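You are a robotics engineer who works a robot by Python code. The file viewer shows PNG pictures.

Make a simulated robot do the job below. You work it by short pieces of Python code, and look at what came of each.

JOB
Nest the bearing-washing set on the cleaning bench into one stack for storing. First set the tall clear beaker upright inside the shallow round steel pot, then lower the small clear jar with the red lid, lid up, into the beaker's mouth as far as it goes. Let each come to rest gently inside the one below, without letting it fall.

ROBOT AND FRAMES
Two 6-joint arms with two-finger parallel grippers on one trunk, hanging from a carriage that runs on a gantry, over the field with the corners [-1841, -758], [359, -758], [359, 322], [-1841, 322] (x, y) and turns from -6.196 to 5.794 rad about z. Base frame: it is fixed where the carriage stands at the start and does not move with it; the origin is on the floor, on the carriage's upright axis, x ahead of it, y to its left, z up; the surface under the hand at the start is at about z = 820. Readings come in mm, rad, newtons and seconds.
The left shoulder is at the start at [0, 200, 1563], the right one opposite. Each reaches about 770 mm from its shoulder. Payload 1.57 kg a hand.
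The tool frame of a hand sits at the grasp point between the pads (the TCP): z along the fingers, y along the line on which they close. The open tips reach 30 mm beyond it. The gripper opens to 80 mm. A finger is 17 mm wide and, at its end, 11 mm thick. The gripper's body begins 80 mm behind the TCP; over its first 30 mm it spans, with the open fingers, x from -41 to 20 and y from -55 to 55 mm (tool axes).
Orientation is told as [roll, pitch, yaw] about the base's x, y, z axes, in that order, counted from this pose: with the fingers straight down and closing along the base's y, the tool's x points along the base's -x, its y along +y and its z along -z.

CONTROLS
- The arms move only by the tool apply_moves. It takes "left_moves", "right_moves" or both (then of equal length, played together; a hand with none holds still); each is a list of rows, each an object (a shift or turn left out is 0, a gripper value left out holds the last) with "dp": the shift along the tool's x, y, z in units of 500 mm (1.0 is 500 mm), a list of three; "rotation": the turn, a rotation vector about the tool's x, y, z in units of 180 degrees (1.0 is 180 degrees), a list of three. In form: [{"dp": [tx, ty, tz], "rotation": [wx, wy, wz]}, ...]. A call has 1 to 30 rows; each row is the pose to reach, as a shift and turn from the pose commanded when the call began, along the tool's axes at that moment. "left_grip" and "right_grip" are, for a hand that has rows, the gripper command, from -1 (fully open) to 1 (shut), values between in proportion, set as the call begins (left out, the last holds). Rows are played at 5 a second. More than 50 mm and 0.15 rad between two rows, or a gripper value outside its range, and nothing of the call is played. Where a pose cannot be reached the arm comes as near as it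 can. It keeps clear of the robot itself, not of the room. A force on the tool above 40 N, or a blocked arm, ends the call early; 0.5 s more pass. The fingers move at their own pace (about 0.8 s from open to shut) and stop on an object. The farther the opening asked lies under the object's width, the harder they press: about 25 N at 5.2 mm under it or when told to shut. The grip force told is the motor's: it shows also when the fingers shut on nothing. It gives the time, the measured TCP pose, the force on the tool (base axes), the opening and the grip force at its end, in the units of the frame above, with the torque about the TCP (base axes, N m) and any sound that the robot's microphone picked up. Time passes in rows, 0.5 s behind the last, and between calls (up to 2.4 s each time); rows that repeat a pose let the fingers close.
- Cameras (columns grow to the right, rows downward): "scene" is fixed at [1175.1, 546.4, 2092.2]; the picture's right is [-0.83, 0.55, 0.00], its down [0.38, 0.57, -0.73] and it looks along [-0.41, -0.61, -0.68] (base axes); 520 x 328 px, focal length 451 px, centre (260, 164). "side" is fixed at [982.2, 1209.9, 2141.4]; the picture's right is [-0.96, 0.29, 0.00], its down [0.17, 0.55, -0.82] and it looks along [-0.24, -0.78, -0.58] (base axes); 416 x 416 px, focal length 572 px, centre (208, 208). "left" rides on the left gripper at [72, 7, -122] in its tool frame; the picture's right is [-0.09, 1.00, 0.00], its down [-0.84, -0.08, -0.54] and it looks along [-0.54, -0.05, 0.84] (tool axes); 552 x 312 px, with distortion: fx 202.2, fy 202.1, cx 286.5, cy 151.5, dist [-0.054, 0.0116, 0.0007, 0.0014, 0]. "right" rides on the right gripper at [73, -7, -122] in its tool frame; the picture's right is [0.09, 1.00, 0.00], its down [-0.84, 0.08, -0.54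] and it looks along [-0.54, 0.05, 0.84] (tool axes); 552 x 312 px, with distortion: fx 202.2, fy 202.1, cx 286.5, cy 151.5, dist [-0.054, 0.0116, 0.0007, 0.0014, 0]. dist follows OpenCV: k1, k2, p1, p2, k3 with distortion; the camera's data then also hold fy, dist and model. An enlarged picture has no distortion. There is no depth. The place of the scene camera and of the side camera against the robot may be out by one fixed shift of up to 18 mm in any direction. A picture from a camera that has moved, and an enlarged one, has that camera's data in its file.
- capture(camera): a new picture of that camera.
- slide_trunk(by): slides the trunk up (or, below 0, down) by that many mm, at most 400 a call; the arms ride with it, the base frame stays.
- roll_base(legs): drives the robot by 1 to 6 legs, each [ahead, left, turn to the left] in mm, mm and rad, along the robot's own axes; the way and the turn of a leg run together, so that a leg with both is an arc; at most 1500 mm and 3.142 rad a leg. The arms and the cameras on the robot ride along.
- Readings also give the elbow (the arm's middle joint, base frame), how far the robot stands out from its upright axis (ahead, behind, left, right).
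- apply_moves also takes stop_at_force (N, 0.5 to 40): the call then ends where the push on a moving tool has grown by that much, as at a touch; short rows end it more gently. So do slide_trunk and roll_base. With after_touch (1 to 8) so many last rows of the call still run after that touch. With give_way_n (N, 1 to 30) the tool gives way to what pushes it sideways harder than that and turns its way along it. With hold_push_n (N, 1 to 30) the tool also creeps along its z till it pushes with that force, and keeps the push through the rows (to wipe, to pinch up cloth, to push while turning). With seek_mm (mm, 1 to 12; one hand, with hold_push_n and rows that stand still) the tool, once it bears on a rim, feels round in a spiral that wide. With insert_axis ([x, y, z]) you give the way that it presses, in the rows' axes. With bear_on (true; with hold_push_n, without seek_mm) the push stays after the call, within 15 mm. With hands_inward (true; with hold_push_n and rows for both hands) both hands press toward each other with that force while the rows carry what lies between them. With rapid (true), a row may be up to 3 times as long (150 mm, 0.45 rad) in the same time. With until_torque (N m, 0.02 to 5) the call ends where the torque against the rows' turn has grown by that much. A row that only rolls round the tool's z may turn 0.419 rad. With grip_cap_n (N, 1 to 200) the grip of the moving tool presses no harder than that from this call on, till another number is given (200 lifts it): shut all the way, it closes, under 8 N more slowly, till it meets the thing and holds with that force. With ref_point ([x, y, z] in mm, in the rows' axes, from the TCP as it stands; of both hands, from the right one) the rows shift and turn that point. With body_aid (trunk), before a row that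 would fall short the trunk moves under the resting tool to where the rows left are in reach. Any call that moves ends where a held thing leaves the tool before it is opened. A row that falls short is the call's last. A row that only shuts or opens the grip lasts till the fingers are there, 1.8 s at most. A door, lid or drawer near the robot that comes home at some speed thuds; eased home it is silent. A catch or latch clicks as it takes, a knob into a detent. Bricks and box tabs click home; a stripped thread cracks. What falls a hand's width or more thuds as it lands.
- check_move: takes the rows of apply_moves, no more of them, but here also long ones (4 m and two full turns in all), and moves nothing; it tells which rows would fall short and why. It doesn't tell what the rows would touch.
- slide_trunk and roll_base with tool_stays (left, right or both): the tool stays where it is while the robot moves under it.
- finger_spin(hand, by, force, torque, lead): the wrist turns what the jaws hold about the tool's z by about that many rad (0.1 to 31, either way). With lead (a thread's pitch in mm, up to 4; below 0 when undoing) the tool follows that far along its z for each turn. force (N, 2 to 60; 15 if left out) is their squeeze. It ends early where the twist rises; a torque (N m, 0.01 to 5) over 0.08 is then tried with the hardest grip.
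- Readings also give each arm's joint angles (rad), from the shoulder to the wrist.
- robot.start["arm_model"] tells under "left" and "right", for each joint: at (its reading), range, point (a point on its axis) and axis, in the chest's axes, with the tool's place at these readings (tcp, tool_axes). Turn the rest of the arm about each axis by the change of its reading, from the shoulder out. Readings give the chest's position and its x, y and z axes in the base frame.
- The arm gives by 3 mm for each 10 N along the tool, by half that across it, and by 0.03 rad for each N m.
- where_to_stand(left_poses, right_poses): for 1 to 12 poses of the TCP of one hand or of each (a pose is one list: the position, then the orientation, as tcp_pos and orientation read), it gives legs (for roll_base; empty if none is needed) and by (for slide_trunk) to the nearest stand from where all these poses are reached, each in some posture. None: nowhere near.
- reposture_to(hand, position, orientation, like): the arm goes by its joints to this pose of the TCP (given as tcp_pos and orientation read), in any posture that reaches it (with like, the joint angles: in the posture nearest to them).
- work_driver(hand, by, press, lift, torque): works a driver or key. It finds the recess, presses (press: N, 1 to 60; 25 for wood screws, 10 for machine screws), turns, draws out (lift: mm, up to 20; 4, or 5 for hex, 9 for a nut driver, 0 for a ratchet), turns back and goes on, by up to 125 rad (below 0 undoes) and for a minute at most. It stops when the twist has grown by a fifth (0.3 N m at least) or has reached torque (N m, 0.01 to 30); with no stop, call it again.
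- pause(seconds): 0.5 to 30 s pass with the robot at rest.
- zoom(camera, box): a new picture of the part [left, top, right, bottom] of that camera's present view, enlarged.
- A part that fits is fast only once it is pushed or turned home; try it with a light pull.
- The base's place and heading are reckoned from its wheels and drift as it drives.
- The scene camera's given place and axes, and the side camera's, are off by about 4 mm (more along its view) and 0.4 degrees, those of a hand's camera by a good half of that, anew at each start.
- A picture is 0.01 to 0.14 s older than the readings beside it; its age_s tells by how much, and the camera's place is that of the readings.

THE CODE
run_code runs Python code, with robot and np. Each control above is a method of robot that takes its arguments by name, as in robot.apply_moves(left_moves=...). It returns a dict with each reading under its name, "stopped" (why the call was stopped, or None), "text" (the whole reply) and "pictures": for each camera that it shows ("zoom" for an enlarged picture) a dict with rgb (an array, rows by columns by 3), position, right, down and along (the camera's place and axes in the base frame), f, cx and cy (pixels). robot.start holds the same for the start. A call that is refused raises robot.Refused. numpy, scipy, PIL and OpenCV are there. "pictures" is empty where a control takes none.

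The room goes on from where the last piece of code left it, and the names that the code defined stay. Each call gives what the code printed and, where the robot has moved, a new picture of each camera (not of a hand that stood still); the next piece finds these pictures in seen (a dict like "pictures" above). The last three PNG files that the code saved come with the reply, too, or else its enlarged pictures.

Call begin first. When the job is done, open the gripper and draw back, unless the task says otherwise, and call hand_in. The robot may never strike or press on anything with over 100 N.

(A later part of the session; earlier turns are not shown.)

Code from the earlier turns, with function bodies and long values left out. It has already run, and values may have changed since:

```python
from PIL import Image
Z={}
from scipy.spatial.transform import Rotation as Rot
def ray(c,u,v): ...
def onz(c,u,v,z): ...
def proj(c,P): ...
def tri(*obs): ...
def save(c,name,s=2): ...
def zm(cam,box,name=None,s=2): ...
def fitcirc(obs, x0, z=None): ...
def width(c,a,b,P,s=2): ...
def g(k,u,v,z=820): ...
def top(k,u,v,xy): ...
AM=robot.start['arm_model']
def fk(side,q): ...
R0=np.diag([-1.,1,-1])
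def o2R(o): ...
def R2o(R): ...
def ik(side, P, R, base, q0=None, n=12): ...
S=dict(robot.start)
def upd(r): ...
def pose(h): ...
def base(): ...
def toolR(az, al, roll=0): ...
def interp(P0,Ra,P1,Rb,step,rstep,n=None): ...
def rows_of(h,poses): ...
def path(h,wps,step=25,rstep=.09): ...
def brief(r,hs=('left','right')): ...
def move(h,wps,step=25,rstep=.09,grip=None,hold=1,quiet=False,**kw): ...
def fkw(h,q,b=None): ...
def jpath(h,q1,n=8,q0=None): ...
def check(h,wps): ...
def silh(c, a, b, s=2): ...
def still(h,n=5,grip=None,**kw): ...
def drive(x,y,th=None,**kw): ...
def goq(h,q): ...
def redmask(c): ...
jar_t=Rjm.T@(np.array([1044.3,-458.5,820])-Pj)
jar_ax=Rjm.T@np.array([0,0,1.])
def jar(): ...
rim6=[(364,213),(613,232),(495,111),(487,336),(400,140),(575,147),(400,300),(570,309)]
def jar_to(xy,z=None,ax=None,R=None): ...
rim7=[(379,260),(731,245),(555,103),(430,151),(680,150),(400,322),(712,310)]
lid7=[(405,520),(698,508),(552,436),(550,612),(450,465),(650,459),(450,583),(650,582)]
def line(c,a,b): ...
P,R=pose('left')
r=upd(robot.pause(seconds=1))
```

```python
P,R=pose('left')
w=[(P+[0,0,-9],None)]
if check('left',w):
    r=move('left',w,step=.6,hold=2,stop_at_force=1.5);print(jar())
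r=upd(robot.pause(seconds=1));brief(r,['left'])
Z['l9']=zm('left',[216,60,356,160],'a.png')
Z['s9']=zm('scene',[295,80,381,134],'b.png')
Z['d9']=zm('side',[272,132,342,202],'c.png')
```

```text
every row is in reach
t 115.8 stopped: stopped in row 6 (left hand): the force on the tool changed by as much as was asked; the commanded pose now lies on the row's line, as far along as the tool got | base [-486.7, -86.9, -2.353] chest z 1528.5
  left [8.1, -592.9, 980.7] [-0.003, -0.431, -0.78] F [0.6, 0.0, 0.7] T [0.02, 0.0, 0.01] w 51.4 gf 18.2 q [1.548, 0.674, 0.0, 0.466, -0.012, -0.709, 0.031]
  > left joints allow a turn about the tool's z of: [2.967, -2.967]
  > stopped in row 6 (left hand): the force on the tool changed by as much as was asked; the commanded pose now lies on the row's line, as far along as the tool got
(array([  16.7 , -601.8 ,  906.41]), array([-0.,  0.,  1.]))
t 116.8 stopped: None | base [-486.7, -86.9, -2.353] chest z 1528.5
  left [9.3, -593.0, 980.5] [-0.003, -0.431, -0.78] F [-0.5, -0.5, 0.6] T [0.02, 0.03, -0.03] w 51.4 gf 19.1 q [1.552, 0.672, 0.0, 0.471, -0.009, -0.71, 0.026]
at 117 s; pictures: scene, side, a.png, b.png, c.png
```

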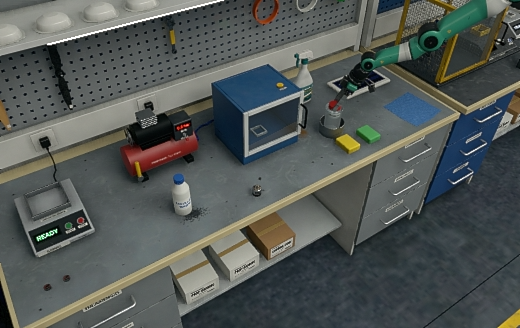

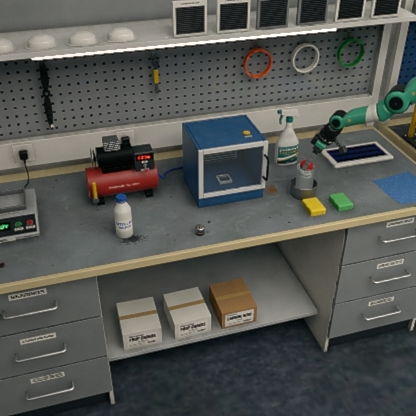

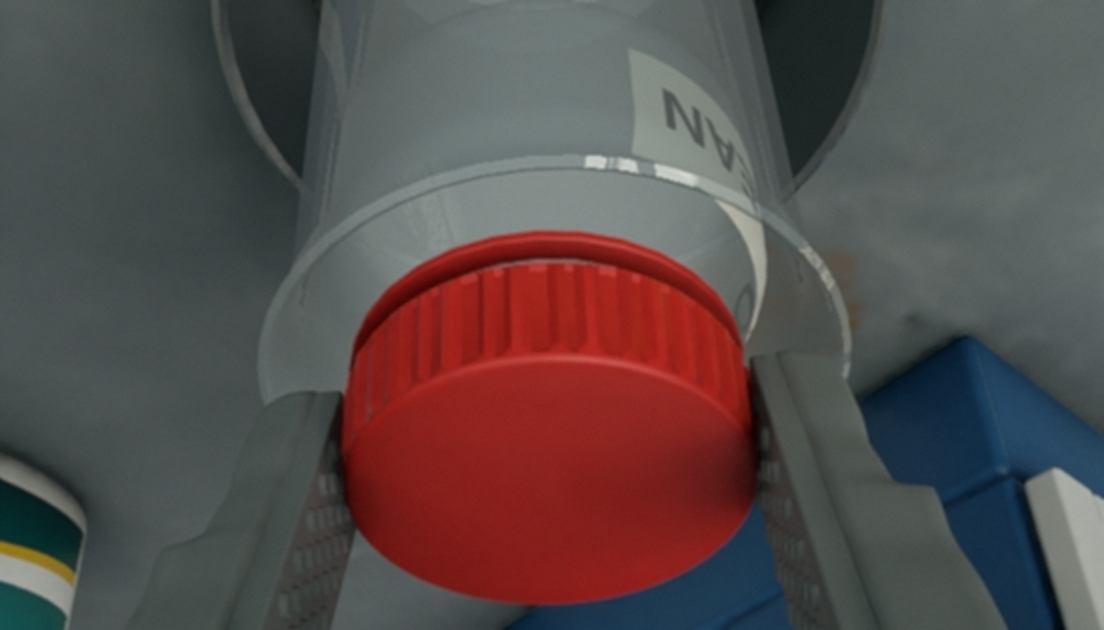

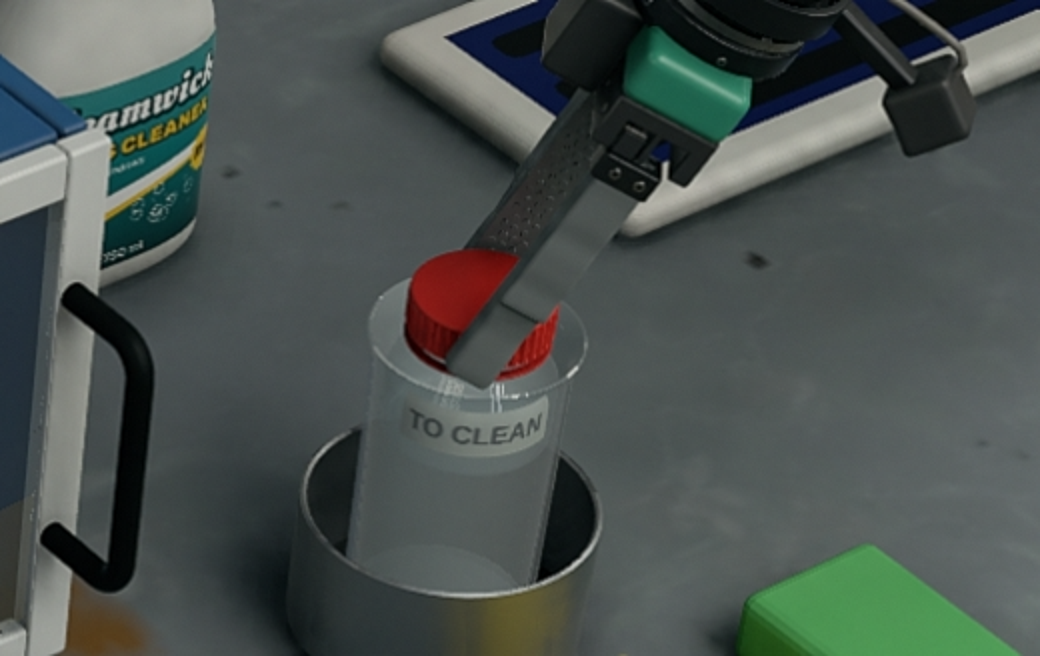

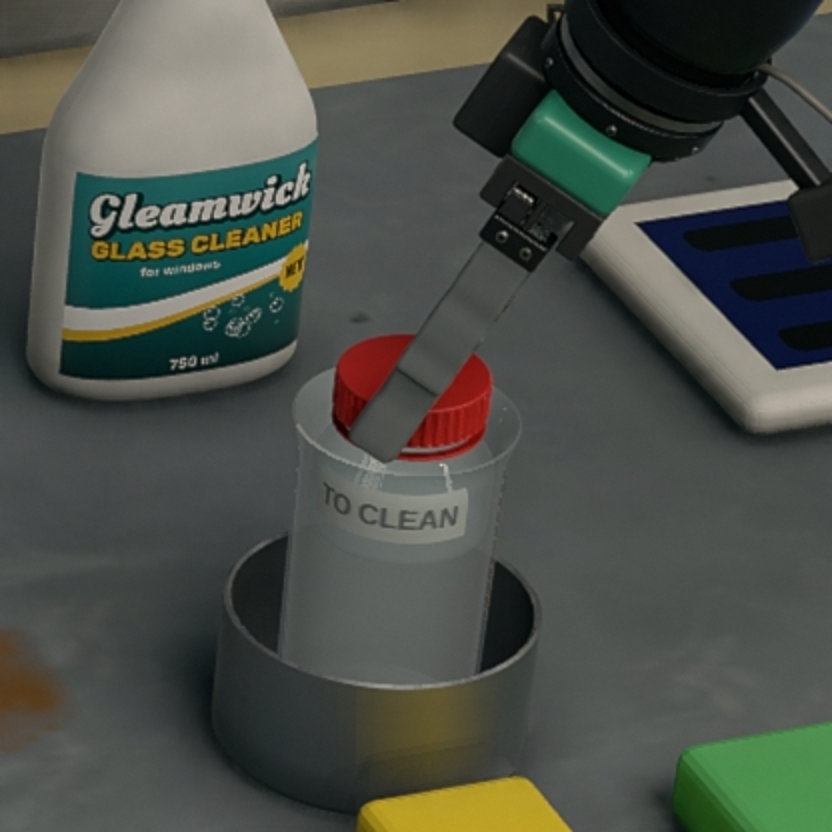

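```python
def rel(h,d,hold=3,step=1.5,**kw):
    P,R=pose(h);return move(h,[(P+np.array(d,float),None)],step=step,hold=hold,quiet=True,**kw)
rel('left',[0,0,3.5])
ty=pose('left')[1][:,1].copy();ty[2]=0
frames=[];cur=0
for t in (0,2,4,0,-2,-4,0):
    if t!=cur: rel('left',ty*(t-cur));cur=t
    a=zm('left',[226,70,346,138]);b=zm('side',[272,132,342,202])
    frames.append((t,pose('left')[0],a,b));print(t,pose('left')[0],(pose('left')[0]-frames[0][1])@ty,S['left_ft_force'])
im=np.vstack([f[2]['rgb'][130:230] for f in frames]);Image.fromarray(im).resize((im.shape[1]*2,im.shape[0]*2)).save('a.png')
im=np.vstack([f[3]['rgb'][180:260,125:285] for f in frames]);Image.fromarray(im).resize((im.shape[1]*3,im.shape[0]*3)).save('b.png')
print(frames[0][2]['f'])
```

```text
0 [   9.5 -594.4  983.3] 0.0 [0.1, 0.6, -0.5]
2 [  10.3 -590.8  983.5] 3.1194378293749603 [0.2, -0.7, -0.9]
4 [  12.5 -589.4  983.4] 5.662646270269269 [-0.7, -0.1, -1.0]
0 [   7.9 -591.3  983.9] 1.0744219384070375 [0.3, -0.6, -0.8]
-2 [   8.7 -594.2  982.3] -0.42132803624914283 [-0.4, 0.3, -1.1]
-4 [   7.6 -594.2  983.9] -1.1959120316468068 [-0.4, 0.0, 0.1]
0 [  10.1 -592.7  983.5] 1.6295494791033036 [0.7, -0.2, -0.6]
917.3
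at 125 s; pictures: scene, left, side, a.png, b.png
```

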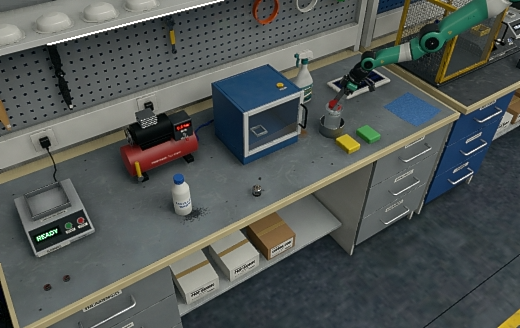

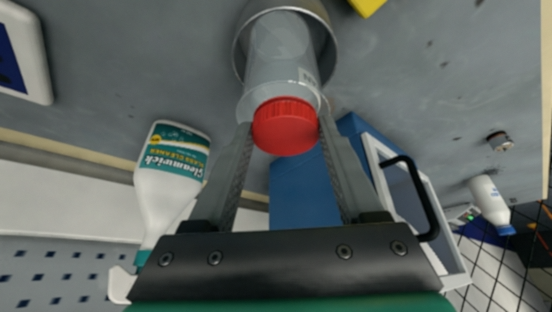

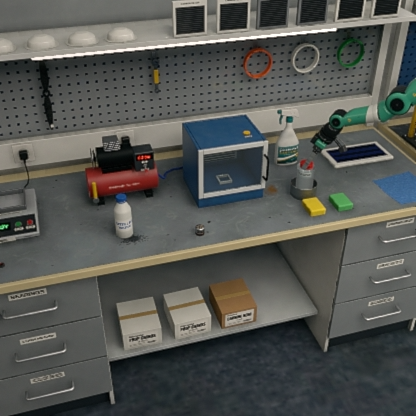

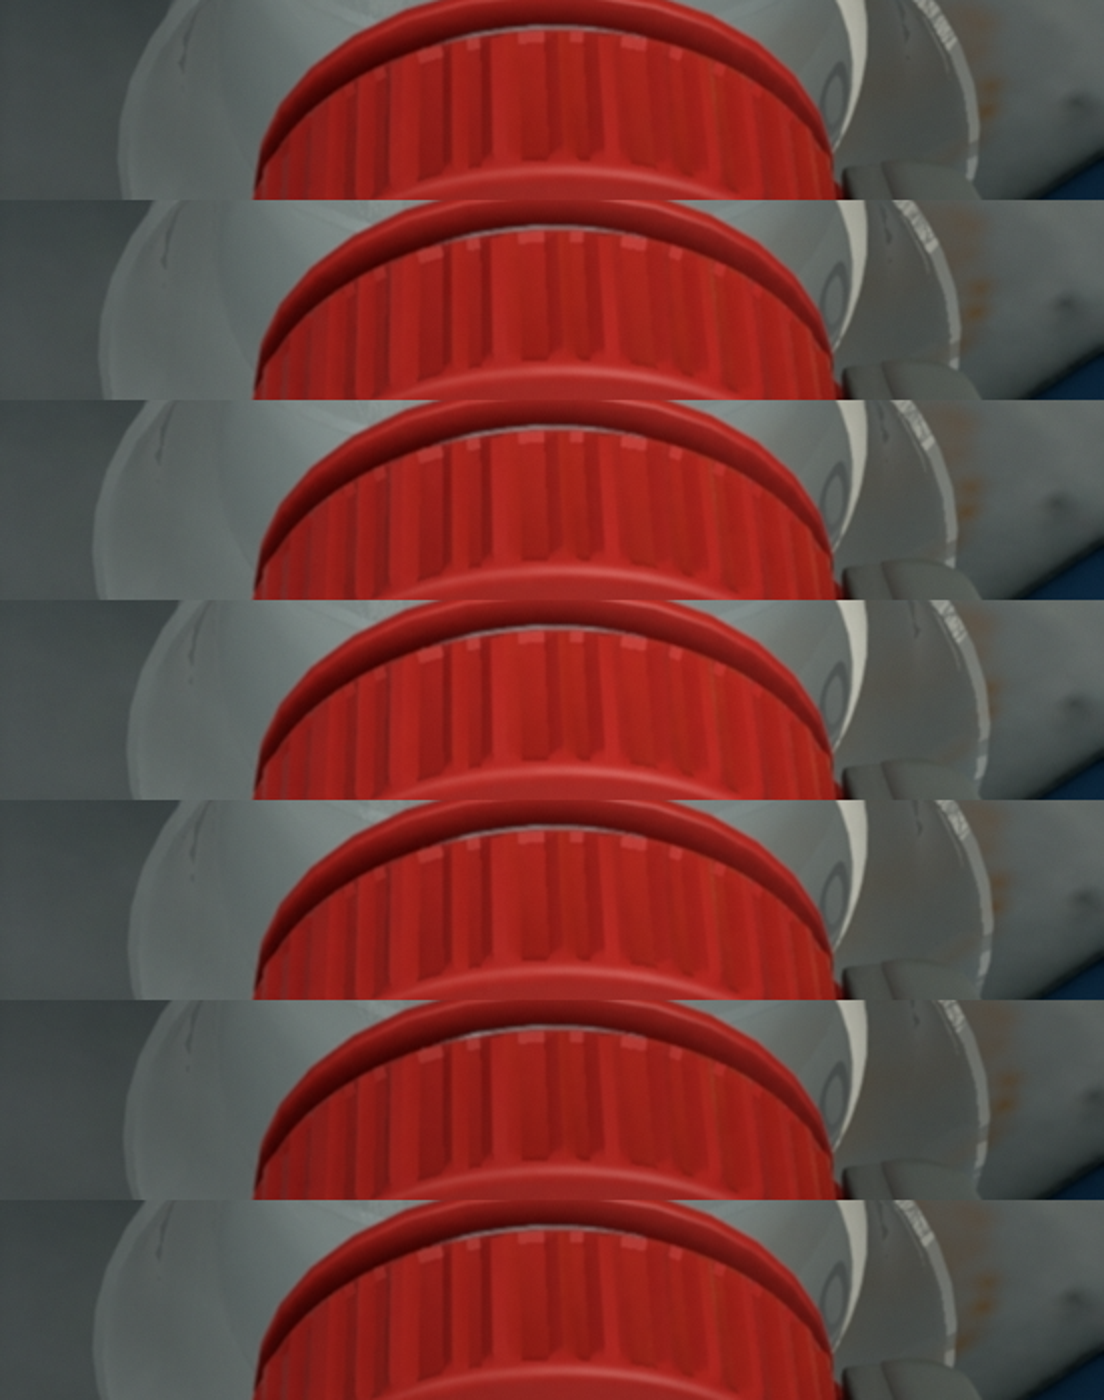

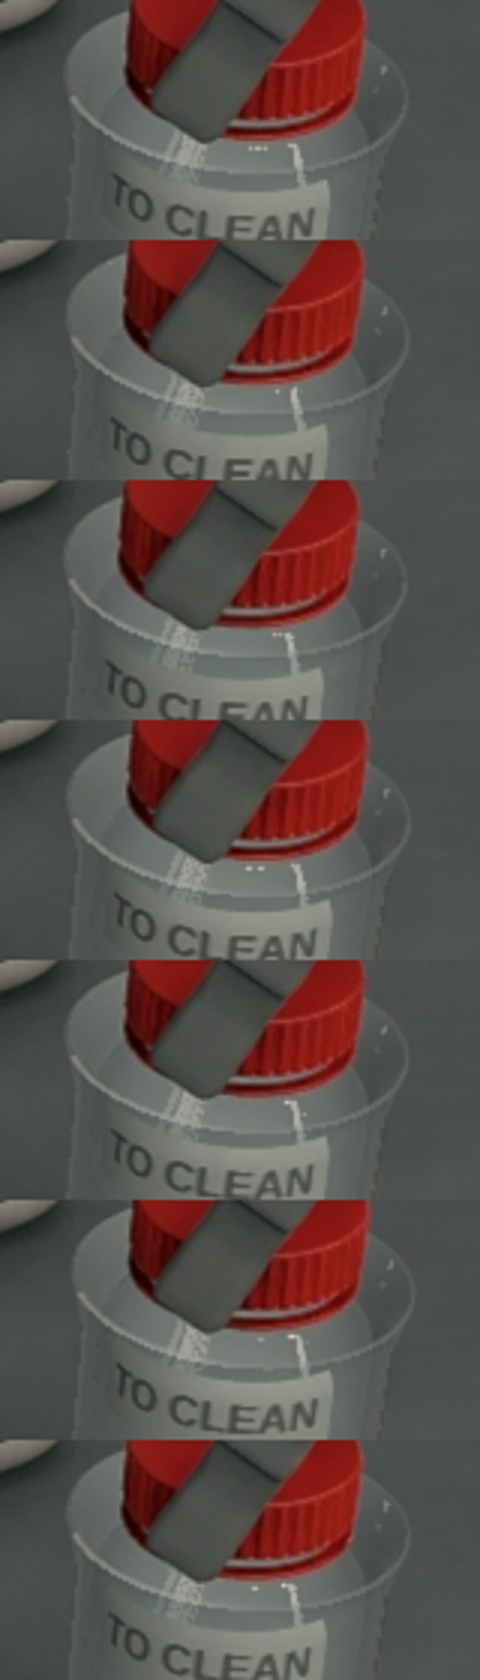

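```python
rel('left',-ty*1.2)
r=upd(robot.slide_trunk(by=50,stop_at_force=3));brief(r,['left'])
r=upd(robot.slide_trunk(by=45));brief(r,['left']);print(jar())
Z['s10']=zm('scene',[290,85,390,150],'b.png')
L1=np.hypot(253.7,168.8);L2=np.hypot(166.5,169.3)
a10=np.arctan2(-168.8,253.7)-0.87389; a20=np.arctan2(-169.3,166.5)-0.87389-0.04451
RG=np.array(AM['left']['range'])
def aik(h,P,R,b):
    c,s=np.cos(b[2]),np.sin(b[2]);Rb=np.array([[c,-s,0],[s,c,0],[0,0,1]])
    sg=1 if h=='left' else -1
    W=Rb.T@(P-225*R[:,2]-[b[0],b[1],b[3]])-[0,199.6*sg,0];Rc=Rb.T@R
    yaw=np.arctan2(W[1],W[0]);rr=np.hypot(W[0],W[1]);D=np.hypot(rr,W[2])
    cb=(D*D-L1*L1-L2*L2)/(2*L1*L2)
    if abs(cb)>1:return []
    be=np.arccos(cb);a1=np.arctan2(W[2],rr)-np.arctan2(L2*np.sin(be),L1+L2*np.cos(be))
    q2=a1-a10;q4=a1+be-a20-q2
    ph=q2+q4-np.pi/2   # pitch of the forearm axis
    cy,sy=np.cos(yaw),np.sin(yaw)
    F=np.array([[cy,-sy,0],[sy,cy,0],[0,0,1]])@Rot.from_euler('y',-(q2+q4)).as_matrix()
    M=F.T@Rc@R0.T     # = Rz(q5) Ry(-q6) Rz(q7)
    e=Rot.from_matrix(M).as_euler('ZYZ');out=[]
    for (x,y,z) in ((e[0],e[1],e[2]),(e[0]+np.pi,-e[1],e[2]+np.pi)):
        wr=lambda t:(t+np.pi)%(2*np.pi)-np.pi
        out.append(np.array([sg*yaw,q2,0,q4,wr(x),-y,wr(z)]))
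    return out
def margin(q):
    m=np.minimum(q-RG[:,0],RG[:,1]-q);m[2]=9;m[3]=min(m[3],q[3]-.4);return m.min()
for h in('left','right'): print(aik(h,*pose(h),base()),S[h+'_joint angles'])
q=np.array([.3,.2,0,1.2,.9,.6,-.7])
for h in('left','right'): print(aik(h,*fkw(h,q)[:2],base()))
```

```text
t 129.7 stopped: None | base [-486.7, -86.9, -2.353] chest z 1579.4
  left [8.6, -592.3, 1034.9] [-0.003, -0.431, -0.78] F [-0.5, 0.0, -1.1] T [0.01, 0.01, -0.01] w 51.4 gf 19.1 q [1.548, 0.651, 0.0, 0.529, -0.01, -0.749, 0.03]
t 131.0 stopped: None | base [-486.7, -86.9, -2.353] chest z 1623.5
  left [9.0, -593.1, 1079.2] [-0.003, -0.431, -0.78] F [0.2, 0.0, -0.8] T [-0.02, 0.01, 0.03] w 51.4 gf 19.0 q [1.548, 0.642, 0.0, 0.552, -0.01, -0.763, 0.03]
(array([  17.6 , -602.  , 1004.91]), array([-0.,  0.,  1.]))
[array([ 1.55,  0.65,  0.  ,  0.55, -0.01, -0.76,  0.03]), array([ 1.55,  0.65,  0.  ,  0.55,  3.13,  0.76, -3.11])] [1.548, 0.642, 0.0, 0.552, -0.01, -0.763, 0.03]
[array([ 1.5 ,  0.19,  0.  ,  1.63, -0.01, -0.52,  0.01]), array([ 1.5 ,  0.19,  0.  ,  1.63,  3.14,  0.52, -3.14])] [1.503, 0.188, 0.0, 1.625, 0.005, -0.515, -0.007]
[array([ 0.3 ,  0.2 ,  0.  ,  1.2 , -2.24, -0.6 ,  2.44]), array([ 0.3,  0.2,  0. ,  1.2,  0.9,  0.6, -0.7])]
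[array([ 0.3 ,  0.2 ,  0.  ,  1.2 ,  2.24, -0.6 , -2.44]), array([ 0.3,  0.2,  0. ,  1.2, -0.9,  0.6,  0.7])]
at 131 s; pictures: scene, right, left, side, b.png
```

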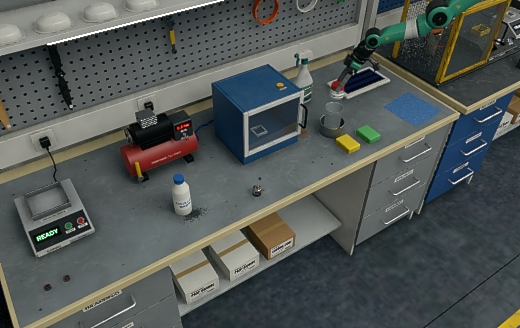

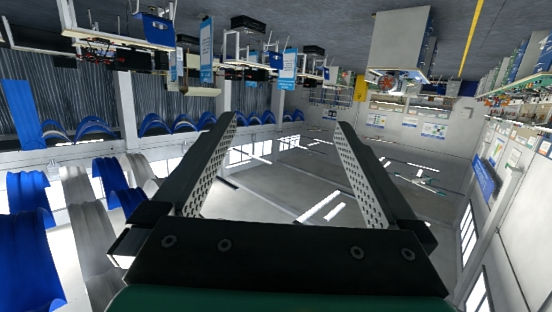

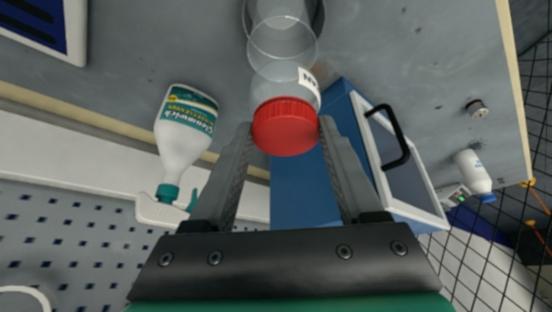

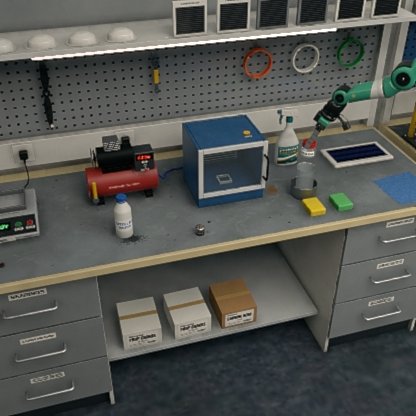

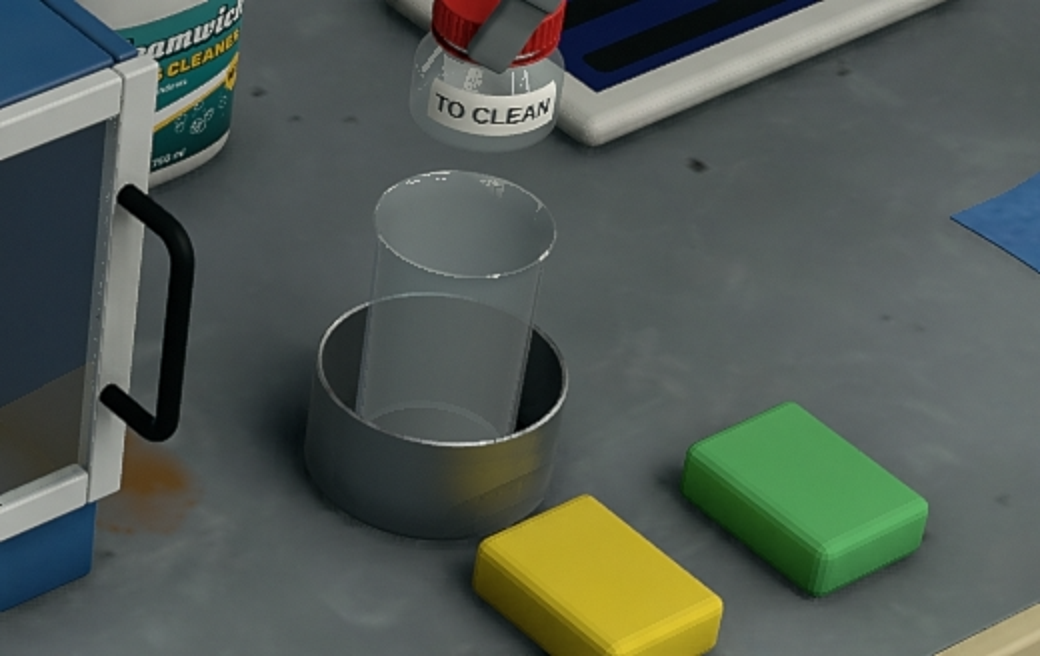

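```python
_aik=aik
def aik(h,P,R,b):
    o=_aik(h,P,R,b)
    if h=='right':
        for q in o:q[4]*=-1;q[6]*=-1
    return o
POT=np.array([18.5,-599.5]);
ang=np.linspace(0,2*np.pi,48,endpoint=False)
hs=np.r_[np.arange(0,116,3.),119,124];rs=np.r_[34.6+.016*np.arange(0,116,3.),37.3,39.2]
BP=np.vstack([np.c_[r*np.cos(ang),r*np.sin(ang),np.full(48,h)] for h,r in zip(hs,rs)]+[np.c_[r*np.cos(ang),r*np.sin(ang),np.zeros(48)] for r in (10,18,24,28,31)])
def holder_local(al,hg=88,back=5):
    R=toolR(0,al);return np.array([0,0,hg])-back*R[:,2],R
def fing_pts(al,**k):
    P,R=holder_local(al,**k)
    return np.array([P+R@[x,sg*y,z] for x in(-8.5,0,8.5) for y in(35,41,47) for z in (10,20,31) for sg in(1,-1)])
def clear(pts):
    rr=np.hypot(pts[:,0],pts[:,1]);z=pts[:,2]
    dr=np.maximum(52-rr,rr-54.5);dz=z-872.5
    d=np.where(dz>0,np.hypot(np.maximum(dr,0),dz),np.where(rr<53,dr,-1))
    d=np.where((rr>54.5)&(dz<0),-1,d)
    return min(d.min(),(z.min()-824))
AL=72
PT=np.vstack([BP,fing_pts(AL)])
tilt={}
for th in (0,5,10,15,20,25,30,35,40,45,50,55,60,65,70,73,76,80):
    X=PT@Rot.from_euler('y',th,degrees=True).as_matrix().T
    for z in np.arange(828,900,1.):
        ss=[(clear(X+[s,0,z]),s) for s in np.arange(-55,8,1.)]
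        cbest,s=max(ss,key=lambda t:min(t[0],5.5)-.001*abs(t[1]))
        if cbest>=5: tilt[th]=(s,z);break
    print(th,tilt[th],'lowest',(X[:,2].min()+z).round(1),'mouth',(Rot.from_euler('y',th,degrees=True).apply([0,0,124])+[s,0,z]).round(0))
print('handle',tri((Z['s5'],190/2,262/2),(Z['d5'],97/2,290/2)) if False else '')
c=Z['s10'];print(onz(c,92/2,570/2,820),[top('s10',u,v,(205,-575)) for u,v in((182,250),(165,430))])
print(tri((Z['l6'],865/2,415/2),(Z['s6'],190/2,490/2)),tri((Z['l6'],925/2,595/2),(Z['s6'],200/2,360/2)))
```

```text
0 (np.float64(0.0), np.float64(829.0)) lowest 829.0 mouth [  0.   0. 953.]
5 (np.float64(0.0), np.float64(833.0)) lowest 830.0 mouth [ 11.   0. 957.]
10 (np.float64(0.0), np.float64(836.0)) lowest 830.0 mouth [ 22.   0. 958.]
15 (np.float64(0.0), np.float64(838.0)) lowest 829.0 mouth [ 32.   0. 958.]
20 (np.float64(-3.0), np.float64(841.0)) lowest 829.2 mouth [ 39.   0. 958.]
25 (np.float64(-7.0), np.float64(844.0)) lowest 829.4 mouth [ 45.   0. 956.]
30 (np.float64(-10.0), np.float64(847.0)) lowest 829.7 mouth [ 52.   0. 954.]
35 (np.float64(-15.0), np.float64(849.0)) lowest 829.2 mouth [ 56.   0. 951.]
40 (np.float64(-19.0), np.float64(852.0)) lowest 829.8 mouth [ 61.   0. 947.]
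45 (np.float64(-22.0), np.float64(856.0)) lowest 831.5 mouth [ 66.   0. 944.]
50 (np.float64(-25.0), np.float64(861.0)) lowest 834.5 mouth [ 70.   0. 941.]
55 (np.float64(-28.0), np.float64(867.0)) lowest 838.7 mouth [ 74.   0. 938.]
60 (np.float64(-31.0), np.float64(872.0)) lowest 842.0 mouth [ 76.   0. 934.]
65 (np.float64(-34.0), np.float64(878.0)) lowest 846.6 mouth [ 78.   0. 930.]
70 (np.float64(-37.0), np.float64(884.0)) lowest 851.5 mouth [ 80.   0. 926.]
73 (np.float64(-39.0), np.float64(888.0)) lowest 854.9 mouth [ 80.   0. 924.]
76 (np.float64(-41.0), np.float64(892.0)) lowest 858.4 mouth [ 79.   0. 922.]
80 (np.float64(-42.0), np.float64(898.0)) lowest 863.9 mouth [ 80.   0. 920.]
handle 
[ 203.46 -616.01  820.  ] [array([ 204., -574., 1016.]), array([ 205., -575.,  925.])]
(array([ 207.67, -572.99,  930.33]), [0.9, 0.9]) (array([ 208.81, -574.08, 1023.09]), [2.8, 2.8])
at 131 s; pictures: none, as the robot has not moved
```

```python
ths=sorted(tilt)
def beaker_pose(th,uaz,pot=None):
    pot=POT if pot is None else pot
    s=np.interp(th,ths,[tilt[t][0] for t in ths]);z=np.interp(th,ths,[tilt[t][1] for t in ths])
    Ru=Rot.from_euler('z',uaz,degrees=True).as_matrix()
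    return np.r_[pot,0]+Ru@[s,0,z],Ru@Rot.from_euler('y',th,degrees=True).as_matrix()
def hold_pose(th,uaz,al):
    o,Rb=beaker_pose(th,uaz);P,R=holder_local(al);return o+Rb@P,Rb@R
def jar_pose(th,uaz,phi,h):
    o,Rb=beaker_pose(th,uaz);R=Rb@toolR(phi,24.6);return o+Rb@[0,0,h]-R@jar_t,R
def spheres(h,q,b):
    P,R,pts=fkw(h,q,b);out=[]
    for z in (25,0,-30,-60):
        for y in(-42,42): out.append((P+R@[0,y,z],12))
    for y in(-30,30):
        for x in (-18,0): out.append((P+R@[x,y,-100],30))
    for z in(-140,-180,-225): out.append((P+R@[0,0,z],48))
    out.append((P+R@[75,0,-130],30))
    for t in np.linspace(0,1,5): out.append((pts[5]+(pts[3]-pts[5])*t,50))
    for t in np.linspace(.2,1,5): out.append((pts[3]+(pts[1]-pts[3])*t,58))
    return np.array([o[0] for o in out]),np.array([o[1] for o in out])
OB={'cab':([188,-865,820],[470,-598,1095]),'handle':([188,-600,912],[210,-566,1032]),'spray':([-75,-900,820],[45,-815,1095]),'bench':([-600,-1050,700],[1400,-360,820]),'sp1':([0,-520,820],[70,-425,847]),'sp2':([-120,-520,820],[-50,-425,847]),'tray':([-480,-900,820],[-170,-720,842]),'shelf':([-600,-1100,1380],[1400,-780,1700]),'water':([745,-580,820],[825,-495,1000])}
def obs(C,r):
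    o={}
    for k,(lo,hi) in OB.items(): o[k]=(np.linalg.norm(np.maximum(np.maximum(np.array(lo)-C,C-np.array(hi)),0),axis=1)-r).min()
    return o
def seq_ok(h,poses,b):
    best=(-9,None)
    sols=[aik(h,P,R,b) for P,R in poses]
    if not all(sols):return best
    for s0 in sols[0]:
        qs=[s0]
        for s in sols[1:]: qs.append(min(s,key=lambda q:np.abs(q-qs[-1]).sum()))
        jump=np.abs(np.diff(qs,axis=0)).max() if len(qs)>1 else 0
        m=min(margin(q) for q in qs)-(1 if jump>1.3 else 0)
        if m>best[0]:best=(m,qs)
    return best
import time
from scipy.optimize import differential_evolution
def score(x,al,TH=76,full=True,verbose=False):
    uaz,phi,bx,by,hd,cz=x;b=[bx,by,np.radians(hd),cz]
    rp=[hold_pose(t,uaz,al) for t in ((TH,66,55,45,35,22,10,0) if full else (TH,66,55))]
    mr,qr=seq_ok('right',rp,b)
    if qr is None: return 5
    ml,ql=seq_ok('left',[jar_pose(TH,uaz,phi,h) for h in(84,115,150)],b)
    if ql is None: return 4-mr*.1
    Cr,rr=spheres('right',qr[0],b);Cl,rl=spheres('left',ql[0],b)
    dd=(np.linalg.norm(Cr[:,None]-Cl[None],axis=2)-rr[:,None]-rl[None]);dd[:8,:8]=99
    ol=obs(Cl,rl);orr=obs(*spheres('right',qr[-1],b));orr.pop('bench')
    d=min(min(ol.values()),min(orr.values()),dd.min())
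    if verbose: print('margins',mr,ml,'self',dd.min(),'\n',{k:round(v) for k,v in ol.items()},'\n',{k:round(v) for k,v in orr.items()},'\n',np.array(qr),'\n',np.array(ql))
    return -min(mr,ml,d/150)
t0=time.time()
res=differential_evolution(score,[(10,55),(-100,0),(-450,250),(-600,-50),(-130,0),(1300,1600)],args=(72,),popsize=10,maxiter=25,seed=1,polish=False)
print(res.x,res.fun,time.time()-t0);score(res.x,72,verbose=True)
```

```text
[  13.55  -37.57 -117.61 -576.69  -61.59 1520.25] 0.21749429446577162 8.768736839294434
margins -0.21749429446577162 0.10088834917623335 self 20.651250488863596 
 {'cab': 14, 'handle': -18, 'spray': 201, 'bench': 69, 'sp1': 56, 'sp2': 153, 'tray': 306, 'shelf': 240, 'water': 414} 
 {'cab': 129, 'handle': 134, 'spray': 133, 'sp1': 60, 'sp2': 85, 'tray': 75, 'shelf': 50, 'water': 688} 
 [[-1.3   0.54  0.    0.56 -0.   -1.17 -0.01]
 [-1.3   0.32  0.    0.97  0.   -1.18 -0.01]
 [-1.3   0.14  0.    1.19  0.   -1.04 -0.01]
 [-1.3   0.02  0.    1.29  0.01 -0.83 -0.01]
 [-1.3  -0.09  0.    1.31  0.01 -0.58 -0.02]
 [-1.29 -0.16  0.    1.22  0.07 -0.19 -0.08]
 [-1.29 -0.16  0.    0.98 -0.07  0.27  0.06]
 [-1.28  0.04  0.    0.33 -0.03  0.88  0.01]] 
 [[ 1.13  0.06  0.    0.92 -2.71  1.89  2.78]
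 [ 1.15  0.16  0.    0.83 -2.73  1.91  2.77]
 [ 1.17  0.29  0.    0.67 -2.75  1.89  2.74]]
at 131 s; pictures: none, as the robot has not moved
```

```python
FLIP=0;DAZ=0
def holder_local(al,hg=88,back=5):
    R=toolR(DAZ,al,FLIP);return np.array([0,0,hg])-back*R[:,2],R
def score(x,al,thl,verbose=False):
    TH=thl[0]
    uaz,phi,bx,by,hd,cz=x;b=[bx,by,np.radians(hd),cz]
    mr,qr=seq_ok('right',[hold_pose(t,uaz,al) for t in thl],b)
    if qr is None: return 5
    ml,ql=seq_ok('left',[jar_pose(TH,uaz,phi,h) for h in(84,115,150)],b)
    if ql is None: return 4-mr*.1
    Cr,rr=spheres('right',qr[0],b);Cl,rl=spheres('left',ql[0],b)
    dd=(np.linalg.norm(Cr[:,None]-Cl[None],axis=2)-rr[:,None]-rl[None]);dd[:8,:8]=99
    ol=obs(Cl,rl);orr=obs(*spheres('right',qr[-1],b));orr.pop('bench')
    d=min(min(ol.values()),min(orr.values()),dd.min())
    if verbose: print('margins',mr,ml,'self',dd.min(),'\n',{k:round(v) for k,v in ol.items()},'\n',{k:round(v) for k,v in orr.items()},'\n',np.array(qr),'\n',np.array(ql))
    return -min(mr,ml,d/200)
BND=[(10,55),(-110,10),(-550,300),(-650,-50),(-140,20),(1300,1620)]
for FLIP,al,thl in ((0,75,(76,66,55)),(180,88,(76,66,55)),(180,88,(76,60,45,30,15,0))):
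    res=differential_evolution(score,BND,args=(al,thl),popsize=12,maxiter=40,seed=1,polish=False)
    print('==',FLIP,al,res.x,res.fun);score(res.x,al,thl,verbose=True)
```

```text
== 0 75 [  53.41   -2.88  -56.85 -480.21  -52.89 1608.93] -0.12211812585392645
margins 0.12211812585392645 0.15800191204355318 self 40.26358013121069 
 {'cab': 82, 'handle': 64, 'spray': 257, 'bench': 93, 'sp1': 66, 'sp2': 106, 'tray': 301, 'shelf': 362, 'water': 531} 
 {'cab': 94, 'handle': 94, 'spray': 127, 'sp1': 41, 'sp2': 72, 'tray': 207, 'shelf': 116, 'water': 650} 
 [[-1.07  0.28  0.    0.54 -0.02 -0.84 -0.77]
 [-0.96  0.14  0.    0.76  0.17 -0.81 -1.01]
 [-0.8   0.07  0.    0.8   0.45 -0.75 -1.37]] 
 [[ 0.83 -0.12  0.    0.62 -2.33  1.21 -2.74]
 [ 1.09 -0.11  0.    0.7  -2.54  1.35 -2.79]
 [ 1.28 -0.08  0.    0.74 -2.68  1.47 -2.84]]
== 180 88 [  48.73  -13.25  -63.87 -293.55  -69.58 1330.51] 0.04288163259732114
margins -0.04288163259732114 0.2133663369714962 self 23.62338698066995 
 {'cab': 77, 'handle': 58, 'spray': 250, 'bench': 85, 'sp1': 58, 'sp2': 109, 'tray': 305, 'shelf': 413, 'water': 526} 
 {'cab': 90, 'handle': 90, 'spray': 105, 'sp1': 43, 'sp2': 79, 'tray': 214, 'shelf': 245, 'water': 647} 
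 [[-0.48  0.35  0.    1.71 -2.91  2.05 -1.47]
 [-0.38  0.35  0.    1.67 -2.71  2.02 -1.49]
 [-0.27  0.35  0.    1.58 -2.52  1.99 -1.55]] 
 [[ 0.07 -0.36  0.    2.26 -2.38  1.38 -1.25]
 [ 0.26 -0.39  0.    2.31 -2.31  1.52 -1.36]
 [ 0.49 -0.39  0.    2.35 -2.23  1.71 -1.47]]
== 180 88 [  43.7   -43.63 -163.47 -238.25   -7.12 1352.8 ] 0.044781951541687626
margins -0.044781951541687626 0.2413896886551109 self 44.62760422486252 
 {'cab': 84, 'handle': 70, 'spray': 246, 'bench': 66, 'sp1': 39, 'sp2': 116, 'tray': 310, 'shelf': 459, 'water': 538} 
 {'cab': 114, 'handle': 115, 'spray': 42, 'sp1': 66, 'sp2': 83, 'tray': 36, 'shelf': 254, 'water': 672} 
 [[ 0.56  0.03  0.    2.06 -2.91  2.05 -1.33]
 [ 0.78  0.    0.    2.   -2.6   2.   -1.44]
 [ 0.98  0.02  0.    1.85 -2.35  1.99 -1.58]
 [ 1.13  0.06  0.    1.62 -2.14  2.01 -1.72]
 [ 1.24  0.15  0.    1.27 -1.99  2.04 -1.91]
 [ 1.32  0.42  0.    0.53 -2.01  2.05 -2.31]] 
 [[-0.64  0.69  0.    0.64 -2.06  1.2  -2.52]
 [-0.57  0.69  0.    0.68 -2.08  1.28 -2.52]
 [-0.5   0.71  0.    0.69 -2.09  1.35 -2.54]]
at 131 s; pictures: none, as the robot has not moved
```

```python
FLIP=0;DAZ=-90;HG=98;BACK=3
def holder_local(al):
    R=toolR(DAZ,al,FLIP);return np.array([0,0,HG])-BACK*R[:,2],R
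def fing_pts(al):
    P,R=holder_local(al)
    return np.array([P+R@[x,sg*y,z] for x in(-8.5,0,8.5) for z in np.arange(-60,33,4.) for y in((35,41,47) if z>8 else (35,43,51)) for sg in(1,-1)])
def make_tilt(al):
    global tilt,ths
    PT=np.vstack([BP,fing_pts(al)]);tilt={}
    for th in (0,5,10,15,20,25,30,35,40,45,50,55,60,65,70,73,76,80):
        X=PT@Rot.from_euler('y',th,degrees=True).as_matrix().T
        for z in np.arange(828,930,1.):
            ss=[(clear(X+[s,0,z]),s) for s in np.arange(-55,8,1.)]
            cbest,s=max(ss,key=lambda t:min(t[0],5.5)-.001*abs(t[1]))
            if cbest>=5: tilt[th]=(float(s),float(z));break
        print(th,tilt[th],'lowest',((BP@Rot.from_euler('y',th,degrees=True).as_matrix().T)[:,2].min()+z).round(1),end='; ')
    ths=sorted(tilt);print()
make_tilt(70)
BND=[(25,110),(-110,60),(-600,300),(-650,50),(-110,40),(1300,1620)]
for sd in (1,2):
    res=differential_evolution(score,BND,args=(70,(76,60,45,30,15,0)),popsize=12,maxiter=40,seed=sd,polish=False)
    print('==',res.x,res.fun);score(res.x,70,(76,60,45,30,15,0),verbose=True)
```

```text
0 (0.0, 829.0) lowest 829.0; 5 (0.0, 833.0) lowest 830.0; 10 (0.0, 836.0) lowest 830.0; 15 (0.0, 838.0) lowest 829.0; 20 (-3.0, 841.0) lowest 829.2; 25 (-7.0, 844.0) lowest 829.4; 30 (-10.0, 847.0) lowest 829.7; 35 (-15.0, 849.0) lowest 829.2; 40 (-19.0, 852.0) lowest 829.8; 45 (-22.0, 856.0) lowest 831.5; 50 (-25.0, 861.0) lowest 834.5; 55 (-28.0, 867.0) lowest 838.7; 60 (-28.0, 874.0) lowest 844.0; 65 (-25.0, 882.0) lowest 850.6; 70 (-17.0, 891.0) lowest 858.5; 73 (-12.0, 896.0) lowest 862.9; 76 (-3.0, 901.0) lowest 867.4; 80 (0.0, 908.0) lowest 873.9; 
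== [  92.21   59.98 -143.41 -245.56  -25.89 1361.43] -0.15542860365772398
margins 0.5281833084167435 0.6299868379658804 self 31.085720731544797 
 {'cab': 192, 'handle': 169, 'spray': 322, 'bench': 68, 'sp1': 41, 'sp2': 89, 'tray': 305, 'shelf': 495, 'water': 600} 
 {'cab': 135, 'handle': 139, 'spray': 152, 'sp1': 69, 'sp2': 72, 'tray': 105, 'shelf': 297, 'water': 695} 
 [[ 0.03 -0.62  0.    1.64 -0.39  0.5  -1.01]
 [ 0.64 -0.57  0.    1.72 -1.41  0.82  0.08]
 [ 0.75 -0.54  0.    1.8  -1.65  0.95  0.54]
 [ 0.82 -0.49  0.    1.86 -1.81  1.1   0.94]
 [ 0.88 -0.4   0.    1.85 -1.89  1.25  1.27]
 [ 0.93 -0.26  0.    1.74 -1.91  1.4   1.53]] 
 [[-0.45 -0.08  0.    1.72 -2.1   1.13 -0.07]
 [-0.37 -0.15  0.    1.83 -2.08  1.21 -0.09]
 [-0.26 -0.24  0.    1.94 -2.06  1.32 -0.12]]
== [  78.38   59.98  -77.35 -260.5   -42.93 1454.37] -0.15568270497843592
margins 0.5036113987451661 0.6373490205610326 self 31.136540995687184 
 {'cab': 160, 'handle': 128, 'spray': 324, 'bench': 68, 'sp1': 41, 'sp2': 117, 'tray': 323, 'shelf': 483, 'water': 545} 
 {'cab': 133, 'handle': 129, 'spray': 158, 'sp1': 72, 'sp2': 44, 'tray': 137, 'shelf': 315, 'water': 686} 
 [[-1.01 -0.28  0.    0.9   0.94  1.08 -1.83]
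 [-0.21 -0.37  0.    1.09 -0.04  0.67 -1.04]
 [ 0.11 -0.4   0.    1.24 -0.74  0.6  -0.27]
 [ 0.35 -0.41  0.    1.36 -1.29  0.71  0.41]
 [ 0.53 -0.35  0.    1.38 -1.59  0.91  0.85]
 [ 0.68 -0.23  0.    1.27 -1.72  1.11  1.14]] 
 [[-0.23 -0.11  0.    1.35 -1.9   1.11 -0.56]
 [-0.12 -0.19  0.    1.45 -1.93  1.22 -0.57]
 [ 0.04 -0.26  0.    1.55 -1.97  1.37 -0.6 ]]
at 131 s; pictures: none, as the robot has not moved
```

```python
BACK=8;AL=75;make_tilt(AL)
THL=(76,68,60,52,45,37,30,22,15,7,0)
def score2(x,uaz,phi,verbose=False):
    bx,by,hd,cz=x;b=[bx,by,np.radians(hd),cz]
    rp=[hold_pose(t,uaz,AL) for t in THL];P,R=rp[-1];rp+=[(P-R[:,2]*d,R) for d in (45,90)]
    mr,qr=seq_ok('right',rp,b)
    if qr is None: return 5
    ml,ql=seq_ok('left',[jar_pose(76,uaz,phi,h) for h in(84,115,150,190,220)],b)
    if ql is None: return 4-mr*.1
    sing=min(min(abs(q[5]) for q in qr),min(abs(q[5]) for q in ql))
    if verbose:
        Cr,rr=spheres('right',qr[0],b);Cl,rl=spheres('left',ql[0],b)
        dd=(np.linalg.norm(Cr[:,None]-Cl[None],axis=2)-rr[:,None]-rl[None]);dd[:8,:8]=99
        print('margins',mr,ml,'self',dd.min(),'\n',{k:round(v) for k,v in obs(Cl,rl).items()},'\n',[{k:round(v) for k,v in obs(*spheres('right',qr[i],b)).items()} for i in (0,-3)],'\n',np.array(qr),'\n',np.array(ql))
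        return qr,ql
    return -min(mr,ml,sing)
res=differential_evolution(score2,[(-600,300),(-650,50),(-110,40),(1380,1620)],args=(78,25),popsize=12,maxiter=40,seed=1,polish=False)
print(res.x,res.fun);qr,ql=score2(res.x,78,25,True)
```

```text
0 (0.0, 829.0) lowest 829.0; 5 (0.0, 833.0) lowest 830.0; 10 (0.0, 836.0) lowest 830.0; 15 (0.0, 838.0) lowest 829.0; 20 (-3.0, 841.0) lowest 829.2; 25 (-7.0, 844.0) lowest 829.4; 30 (-10.0, 847.0) lowest 829.7; 35 (-15.0, 849.0) lowest 829.2; 40 (-19.0, 852.0) lowest 829.8; 45 (-22.0, 856.0) lowest 831.5; 50 (-25.0, 861.0) lowest 834.5; 55 (-28.0, 867.0) lowest 838.7; 60 (-31.0, 872.0) lowest 842.0; 65 (-28.0, 881.0) lowest 849.6; 70 (-20.0, 890.0) lowest 857.5; 73 (-12.0, 896.0) lowest 862.9; 76 (-3.0, 901.0) lowest 867.4; 80 (0.0, 908.0) lowest 873.9; 
[-158.8  -144.67  -31.44 1426.03] -0.6111926671715548
margins 0.6159845013431274 0.6111926671715548 self 21.721736923441043 
 {'cab': 147, 'handle': 124, 'spray': 327, 'bench': 86, 'sp1': 61, 'sp2': 108, 'tray': 314, 'shelf': 447, 'water': 603} 
 [{'cab': 143, 'handle': 131, 'spray': 276, 'bench': 51, 'sp1': 24, 'sp2': 25, 'tray': 196, 'shelf': 407, 'water': 678}, {'cab': 137, 'handle': 133, 'spray': 159, 'bench': 40, 'sp1': 74, 'sp2': 35, 'tray': 134, 'shelf': 393, 'water': 690}] 
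 [[ 0.22 -0.18  0.    1.02 -0.47  0.73 -0.99]
 [ 0.38 -0.16  0.    1.03 -0.75  0.74 -0.64]
 [ 0.47 -0.14  0.    1.05 -0.93  0.74 -0.37]
 [ 0.5  -0.15  0.    1.12 -1.07  0.73 -0.1 ]
 [ 0.53 -0.15  0.    1.16 -1.19  0.73  0.12]
 [ 0.57 -0.14  0.    1.2  -1.32  0.76  0.38]
 [ 0.6  -0.13  0.    1.23 -1.42  0.8   0.59]
 [ 0.65 -0.11  0.    1.23 -1.5   0.85  0.79]
 [ 0.68 -0.07  0.    1.2  -1.55  0.91  0.93]
 [ 0.73 -0.01  0.    1.13 -1.6   0.98  1.08]
 [ 0.77  0.06  0.    1.02 -1.61  1.05  1.16]
 [ 0.94 -0.02  0.    1.19 -1.71  1.21  1.23]
 [ 1.13 -0.07  0.    1.3  -1.79  1.39  1.26]] 
 [[-0.49  0.37  0.    1.03 -2.21  0.98 -0.81]
 [-0.43  0.27  0.    1.22 -2.24  1.08 -0.77]
 [-0.36  0.18  0.    1.38 -2.25  1.18 -0.75]
 [-0.26  0.09  0.    1.54 -2.25  1.3  -0.76]
 [-0.17  0.04  0.    1.63 -2.23  1.4  -0.78]]
at 131 s; pictures: none, as the robot has not moved
```

```python
STAND=res.x.copy();UAZ=78;PHI=25
sc=robot.start['pictures']['scene'];print('cage corner',onz(sc,437,84,820),onz(sc,393,60,820),onz(sc,490,58,820))
lc=robot.start['pictures']['left'];print('fence',onz(lc,487,188,0),onz(lc,345,200,0))
OB['cage']=([-1100,-1050,820],[-600,-520,1400]);OB['pot']=([-40,-657,820],[76,-542,950])
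def sim(b0,b1,qs0,qs1,n=14):
    worst={};tl=[];sd=1e9
    for t in np.linspace(0,1,n):
        b=np.array(b0)+(np.array(b1)-b0)*t;CC={}
        for h in('left','right'):
            q=np.array(qs0[h])+(np.array(qs1[h])-qs0[h])*t
            C,r=spheres(h,q,b)
            if h=='left':
                P,R,_=fkw(h,q,b);tl.append(np.degrees(np.arccos((R@jar_ax)[2])));C=np.vstack([C,P+R@(jar_t+25*jar_ax)]);r=np.r_[r,42]
            CC[h]=(C,r)
            for k,v in obs(C,r).items(): worst[k]=min(worst.get(k,1e9),v)
            worst['ymax']=min(worst.get('ymax',1e9),900-(C[:,1]+r).max())
        sd=min(sd,(np.linalg.norm(CC['left'][0][:,None]-CC['right'][0][None],axis=2)-CC['left'][1][:,None]-CC['right'][1][None]).min())
    print({k:round(v) for k,v in worst.items() if v<150},'self',round(sd),'jar tilt max',round(max(tl)),'| left end',fkw('left',np.array(qs1['left']),b1)[0].round(0),'right end',fkw('right',np.array(qs1['right']),b1)[0].round(0))
Q=lambda l,r:{'left':np.array(l,float),'right':np.array(r,float)}
l0=S['left_joint angles'];r0=S['right_joint angles'];b0=base();d2r=np.radians
l1=[.5,.25,0,.6,0,-.1,0];l2=[.3,.2,0,.6,-2.2,.25,-.8];l3=ql[-1];r1=[.9,.0,0,1.4,0,-.3,0];r2=qr[-1]
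bA=[-250,60,b0[2],b0[3]];bB=[-250,60,d2r(-85),b0[3]];bC=[-250,60,d2r(STAND[2]),b0[3]];bD=[STAND[0],STAND[1],d2r(STAND[2]),b0[3]];bE=bD[:3]+[STAND[3]]
sim(b0,bA,Q(l0,r0),Q(l0,r0));sim(bA,bB,Q(l0,r0),Q(l0,r0))
sim(bB,bB,Q(l0,r0),Q(l1,r0));sim(bB,bB,Q(l1,r0),Q(l1,r1));sim(bB,bC,Q(l1,r1),Q(l1,r1))
sim(bC,bC,Q(l1,r1),Q(l2,r1));sim(bC,bC,Q(l2,r1),Q(l2,r2));sim(bC,bC,Q(l2,r2),Q(l3,r2));sim(bC,bD,Q(l3,r2),Q(l3,r2));sim(bD,bE,Q(l3,r2),Q(l3,r2))
```

```text
cage corner [-664.02 -584.13  820.  ] [-652.02 -878.67  820.  ] [-1114.15  -596.69   820.  ]
fence [1555.65 1674.1     0.  ] [1563.87  555.29    0.  ]
{'cab': 45, 'handle': 18, 'sp1': 145, 'pot': 38} self 283 jar tilt max 0 | left end [ 245. -446. 1079.] right end [-802.  556. 1295.]
{'cab': 101, 'handle': 75} self 283 jar tilt max 0 | left end [ 456.  112. 1079.] right end [-985.  -42. 1295.]
{'bench': 106} self 283 jar tilt max 18 | left end [ 179. -268.  993.] right end [-985.  -42. 1295.]
{'bench': 106} self 283 jar tilt max 18 | left end [ 179. -268.  993.] right end [-783. -274. 1146.]
{'bench': 106, 'cage': 10} self 283 jar tilt max 18 | left end [269. 210. 993.] right end [-298. -567. 1146.]
{} self 283 jar tilt max 63 | left end [203.  95. 970.] right end [-298. -567. 1146.]
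{} self 283 jar tilt max 62 | left end [203.  95. 970.] right end [-165. -375. 1150.]
{} self 152 jar tilt max 76 | left end [  -9. -122. 1181.] right end [-165. -375. 1150.]
{} self 152 jar tilt max 76 | left end [  82. -327. 1181.] right end [ -74. -580. 1150.]
{'bench': 64, 'sp1': 84, 'sp2': 90, 'pot': -10} self 152 jar tilt max 76 | left end [  82. -327.  983.] right end [ -74. -580.  952.]
at 131 s; pictures: none, as the robot has not moved
```

```python
sim(bB,bB,Q(l1,r0),Q(l1,r2));sim(bB,bC,Q(l1,r2),Q(l1,r2))
r=drive(-487,70);r=drive(-250,70);brief(r)
r=upd(robot.roll_base(legs=[[0,0,float(d2r(-85)-base()[2])]]));brief(r)
goq('left',l1);goq('right',r2)
```

```text
{'bench': 106} self 283 jar tilt max 18 | left end [ 179. -268.  993.] right end [-550. -267. 1150.]
{'bench': 106} self 283 jar tilt max 18 | left end [269. 210. 993.] right end [-165. -375. 1150.]
t 145.6 stopped: None | base [-254.3, 75.3, -2.354] chest z 1623.8
  left [240.1, -436.3, 1079.5] [-0.003, -0.431, -0.783] F [0.0, -0.2, 0.6] T [-0.01, 0.02, 0.0] w 51.4 gf 18.4 q [1.55, 0.644, 0.0, 0.55, -0.01, -0.763, 0.03]
  right [-804.4, 568.9, 1296.5] [-0.003, -1.299, 2.434] F [-0.3, 0.8, -0.5] T [0.01, 0.01, 0.0] w 80.0 gf 0.1 q [1.503, 0.187, 0.0, 1.625, 0.005, -0.513, -0.007]
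t 149.7 stopped: None | base [-252.7, 70.6, -1.471] chest z 1623.8
  left [452.7, 129.4, 1078.9] [-0.005, -0.431, 0.1] F [0.4, -0.7, -0.6] T [-0.05, 0.03, 0.03] w 51.4 gf 19.0 q [1.55, 0.644, 0.0, 0.55, -0.009, -0.763, 0.028]
  right [-988.0, -37.7, 1295.6] [-0.008, -1.299, -2.969] F [-0.1, -1.0, -0.2] T [0.0, -0.01, 0.0] w 80.0 gf 0.0 q [1.501, 0.187, 0.0, 1.625, 0.0, -0.513, -0.002]
t 152.1 stopped: None | base [-252.7, 70.6, -1.471] chest z 1623.8
  left [180.0, -252.1, 993.8] [0.003, -0.751, -0.97] F [0.3, -0.5, -0.5] T [-0.01, 0.04, -0.03] w 51.4 gf 18.9 q [0.503, 0.251, 0.0, 0.599, -0.026, -0.099, 0.028]
t 154.9 stopped: None | base [-252.7, 70.6, -1.471] chest z 1623.8
  right [-548.4, -259.1, 1149.4] [0.009, -1.307, -1.14] F [-0.4, 0.0, -0.1] T [0.01, -0.02, 0.01] w 80.0 gf 0.1 q [1.115, -0.075, 0.0, 1.306, -1.787, 1.381, 1.267]
at 155 s; pictures: scene, right, left, side
```

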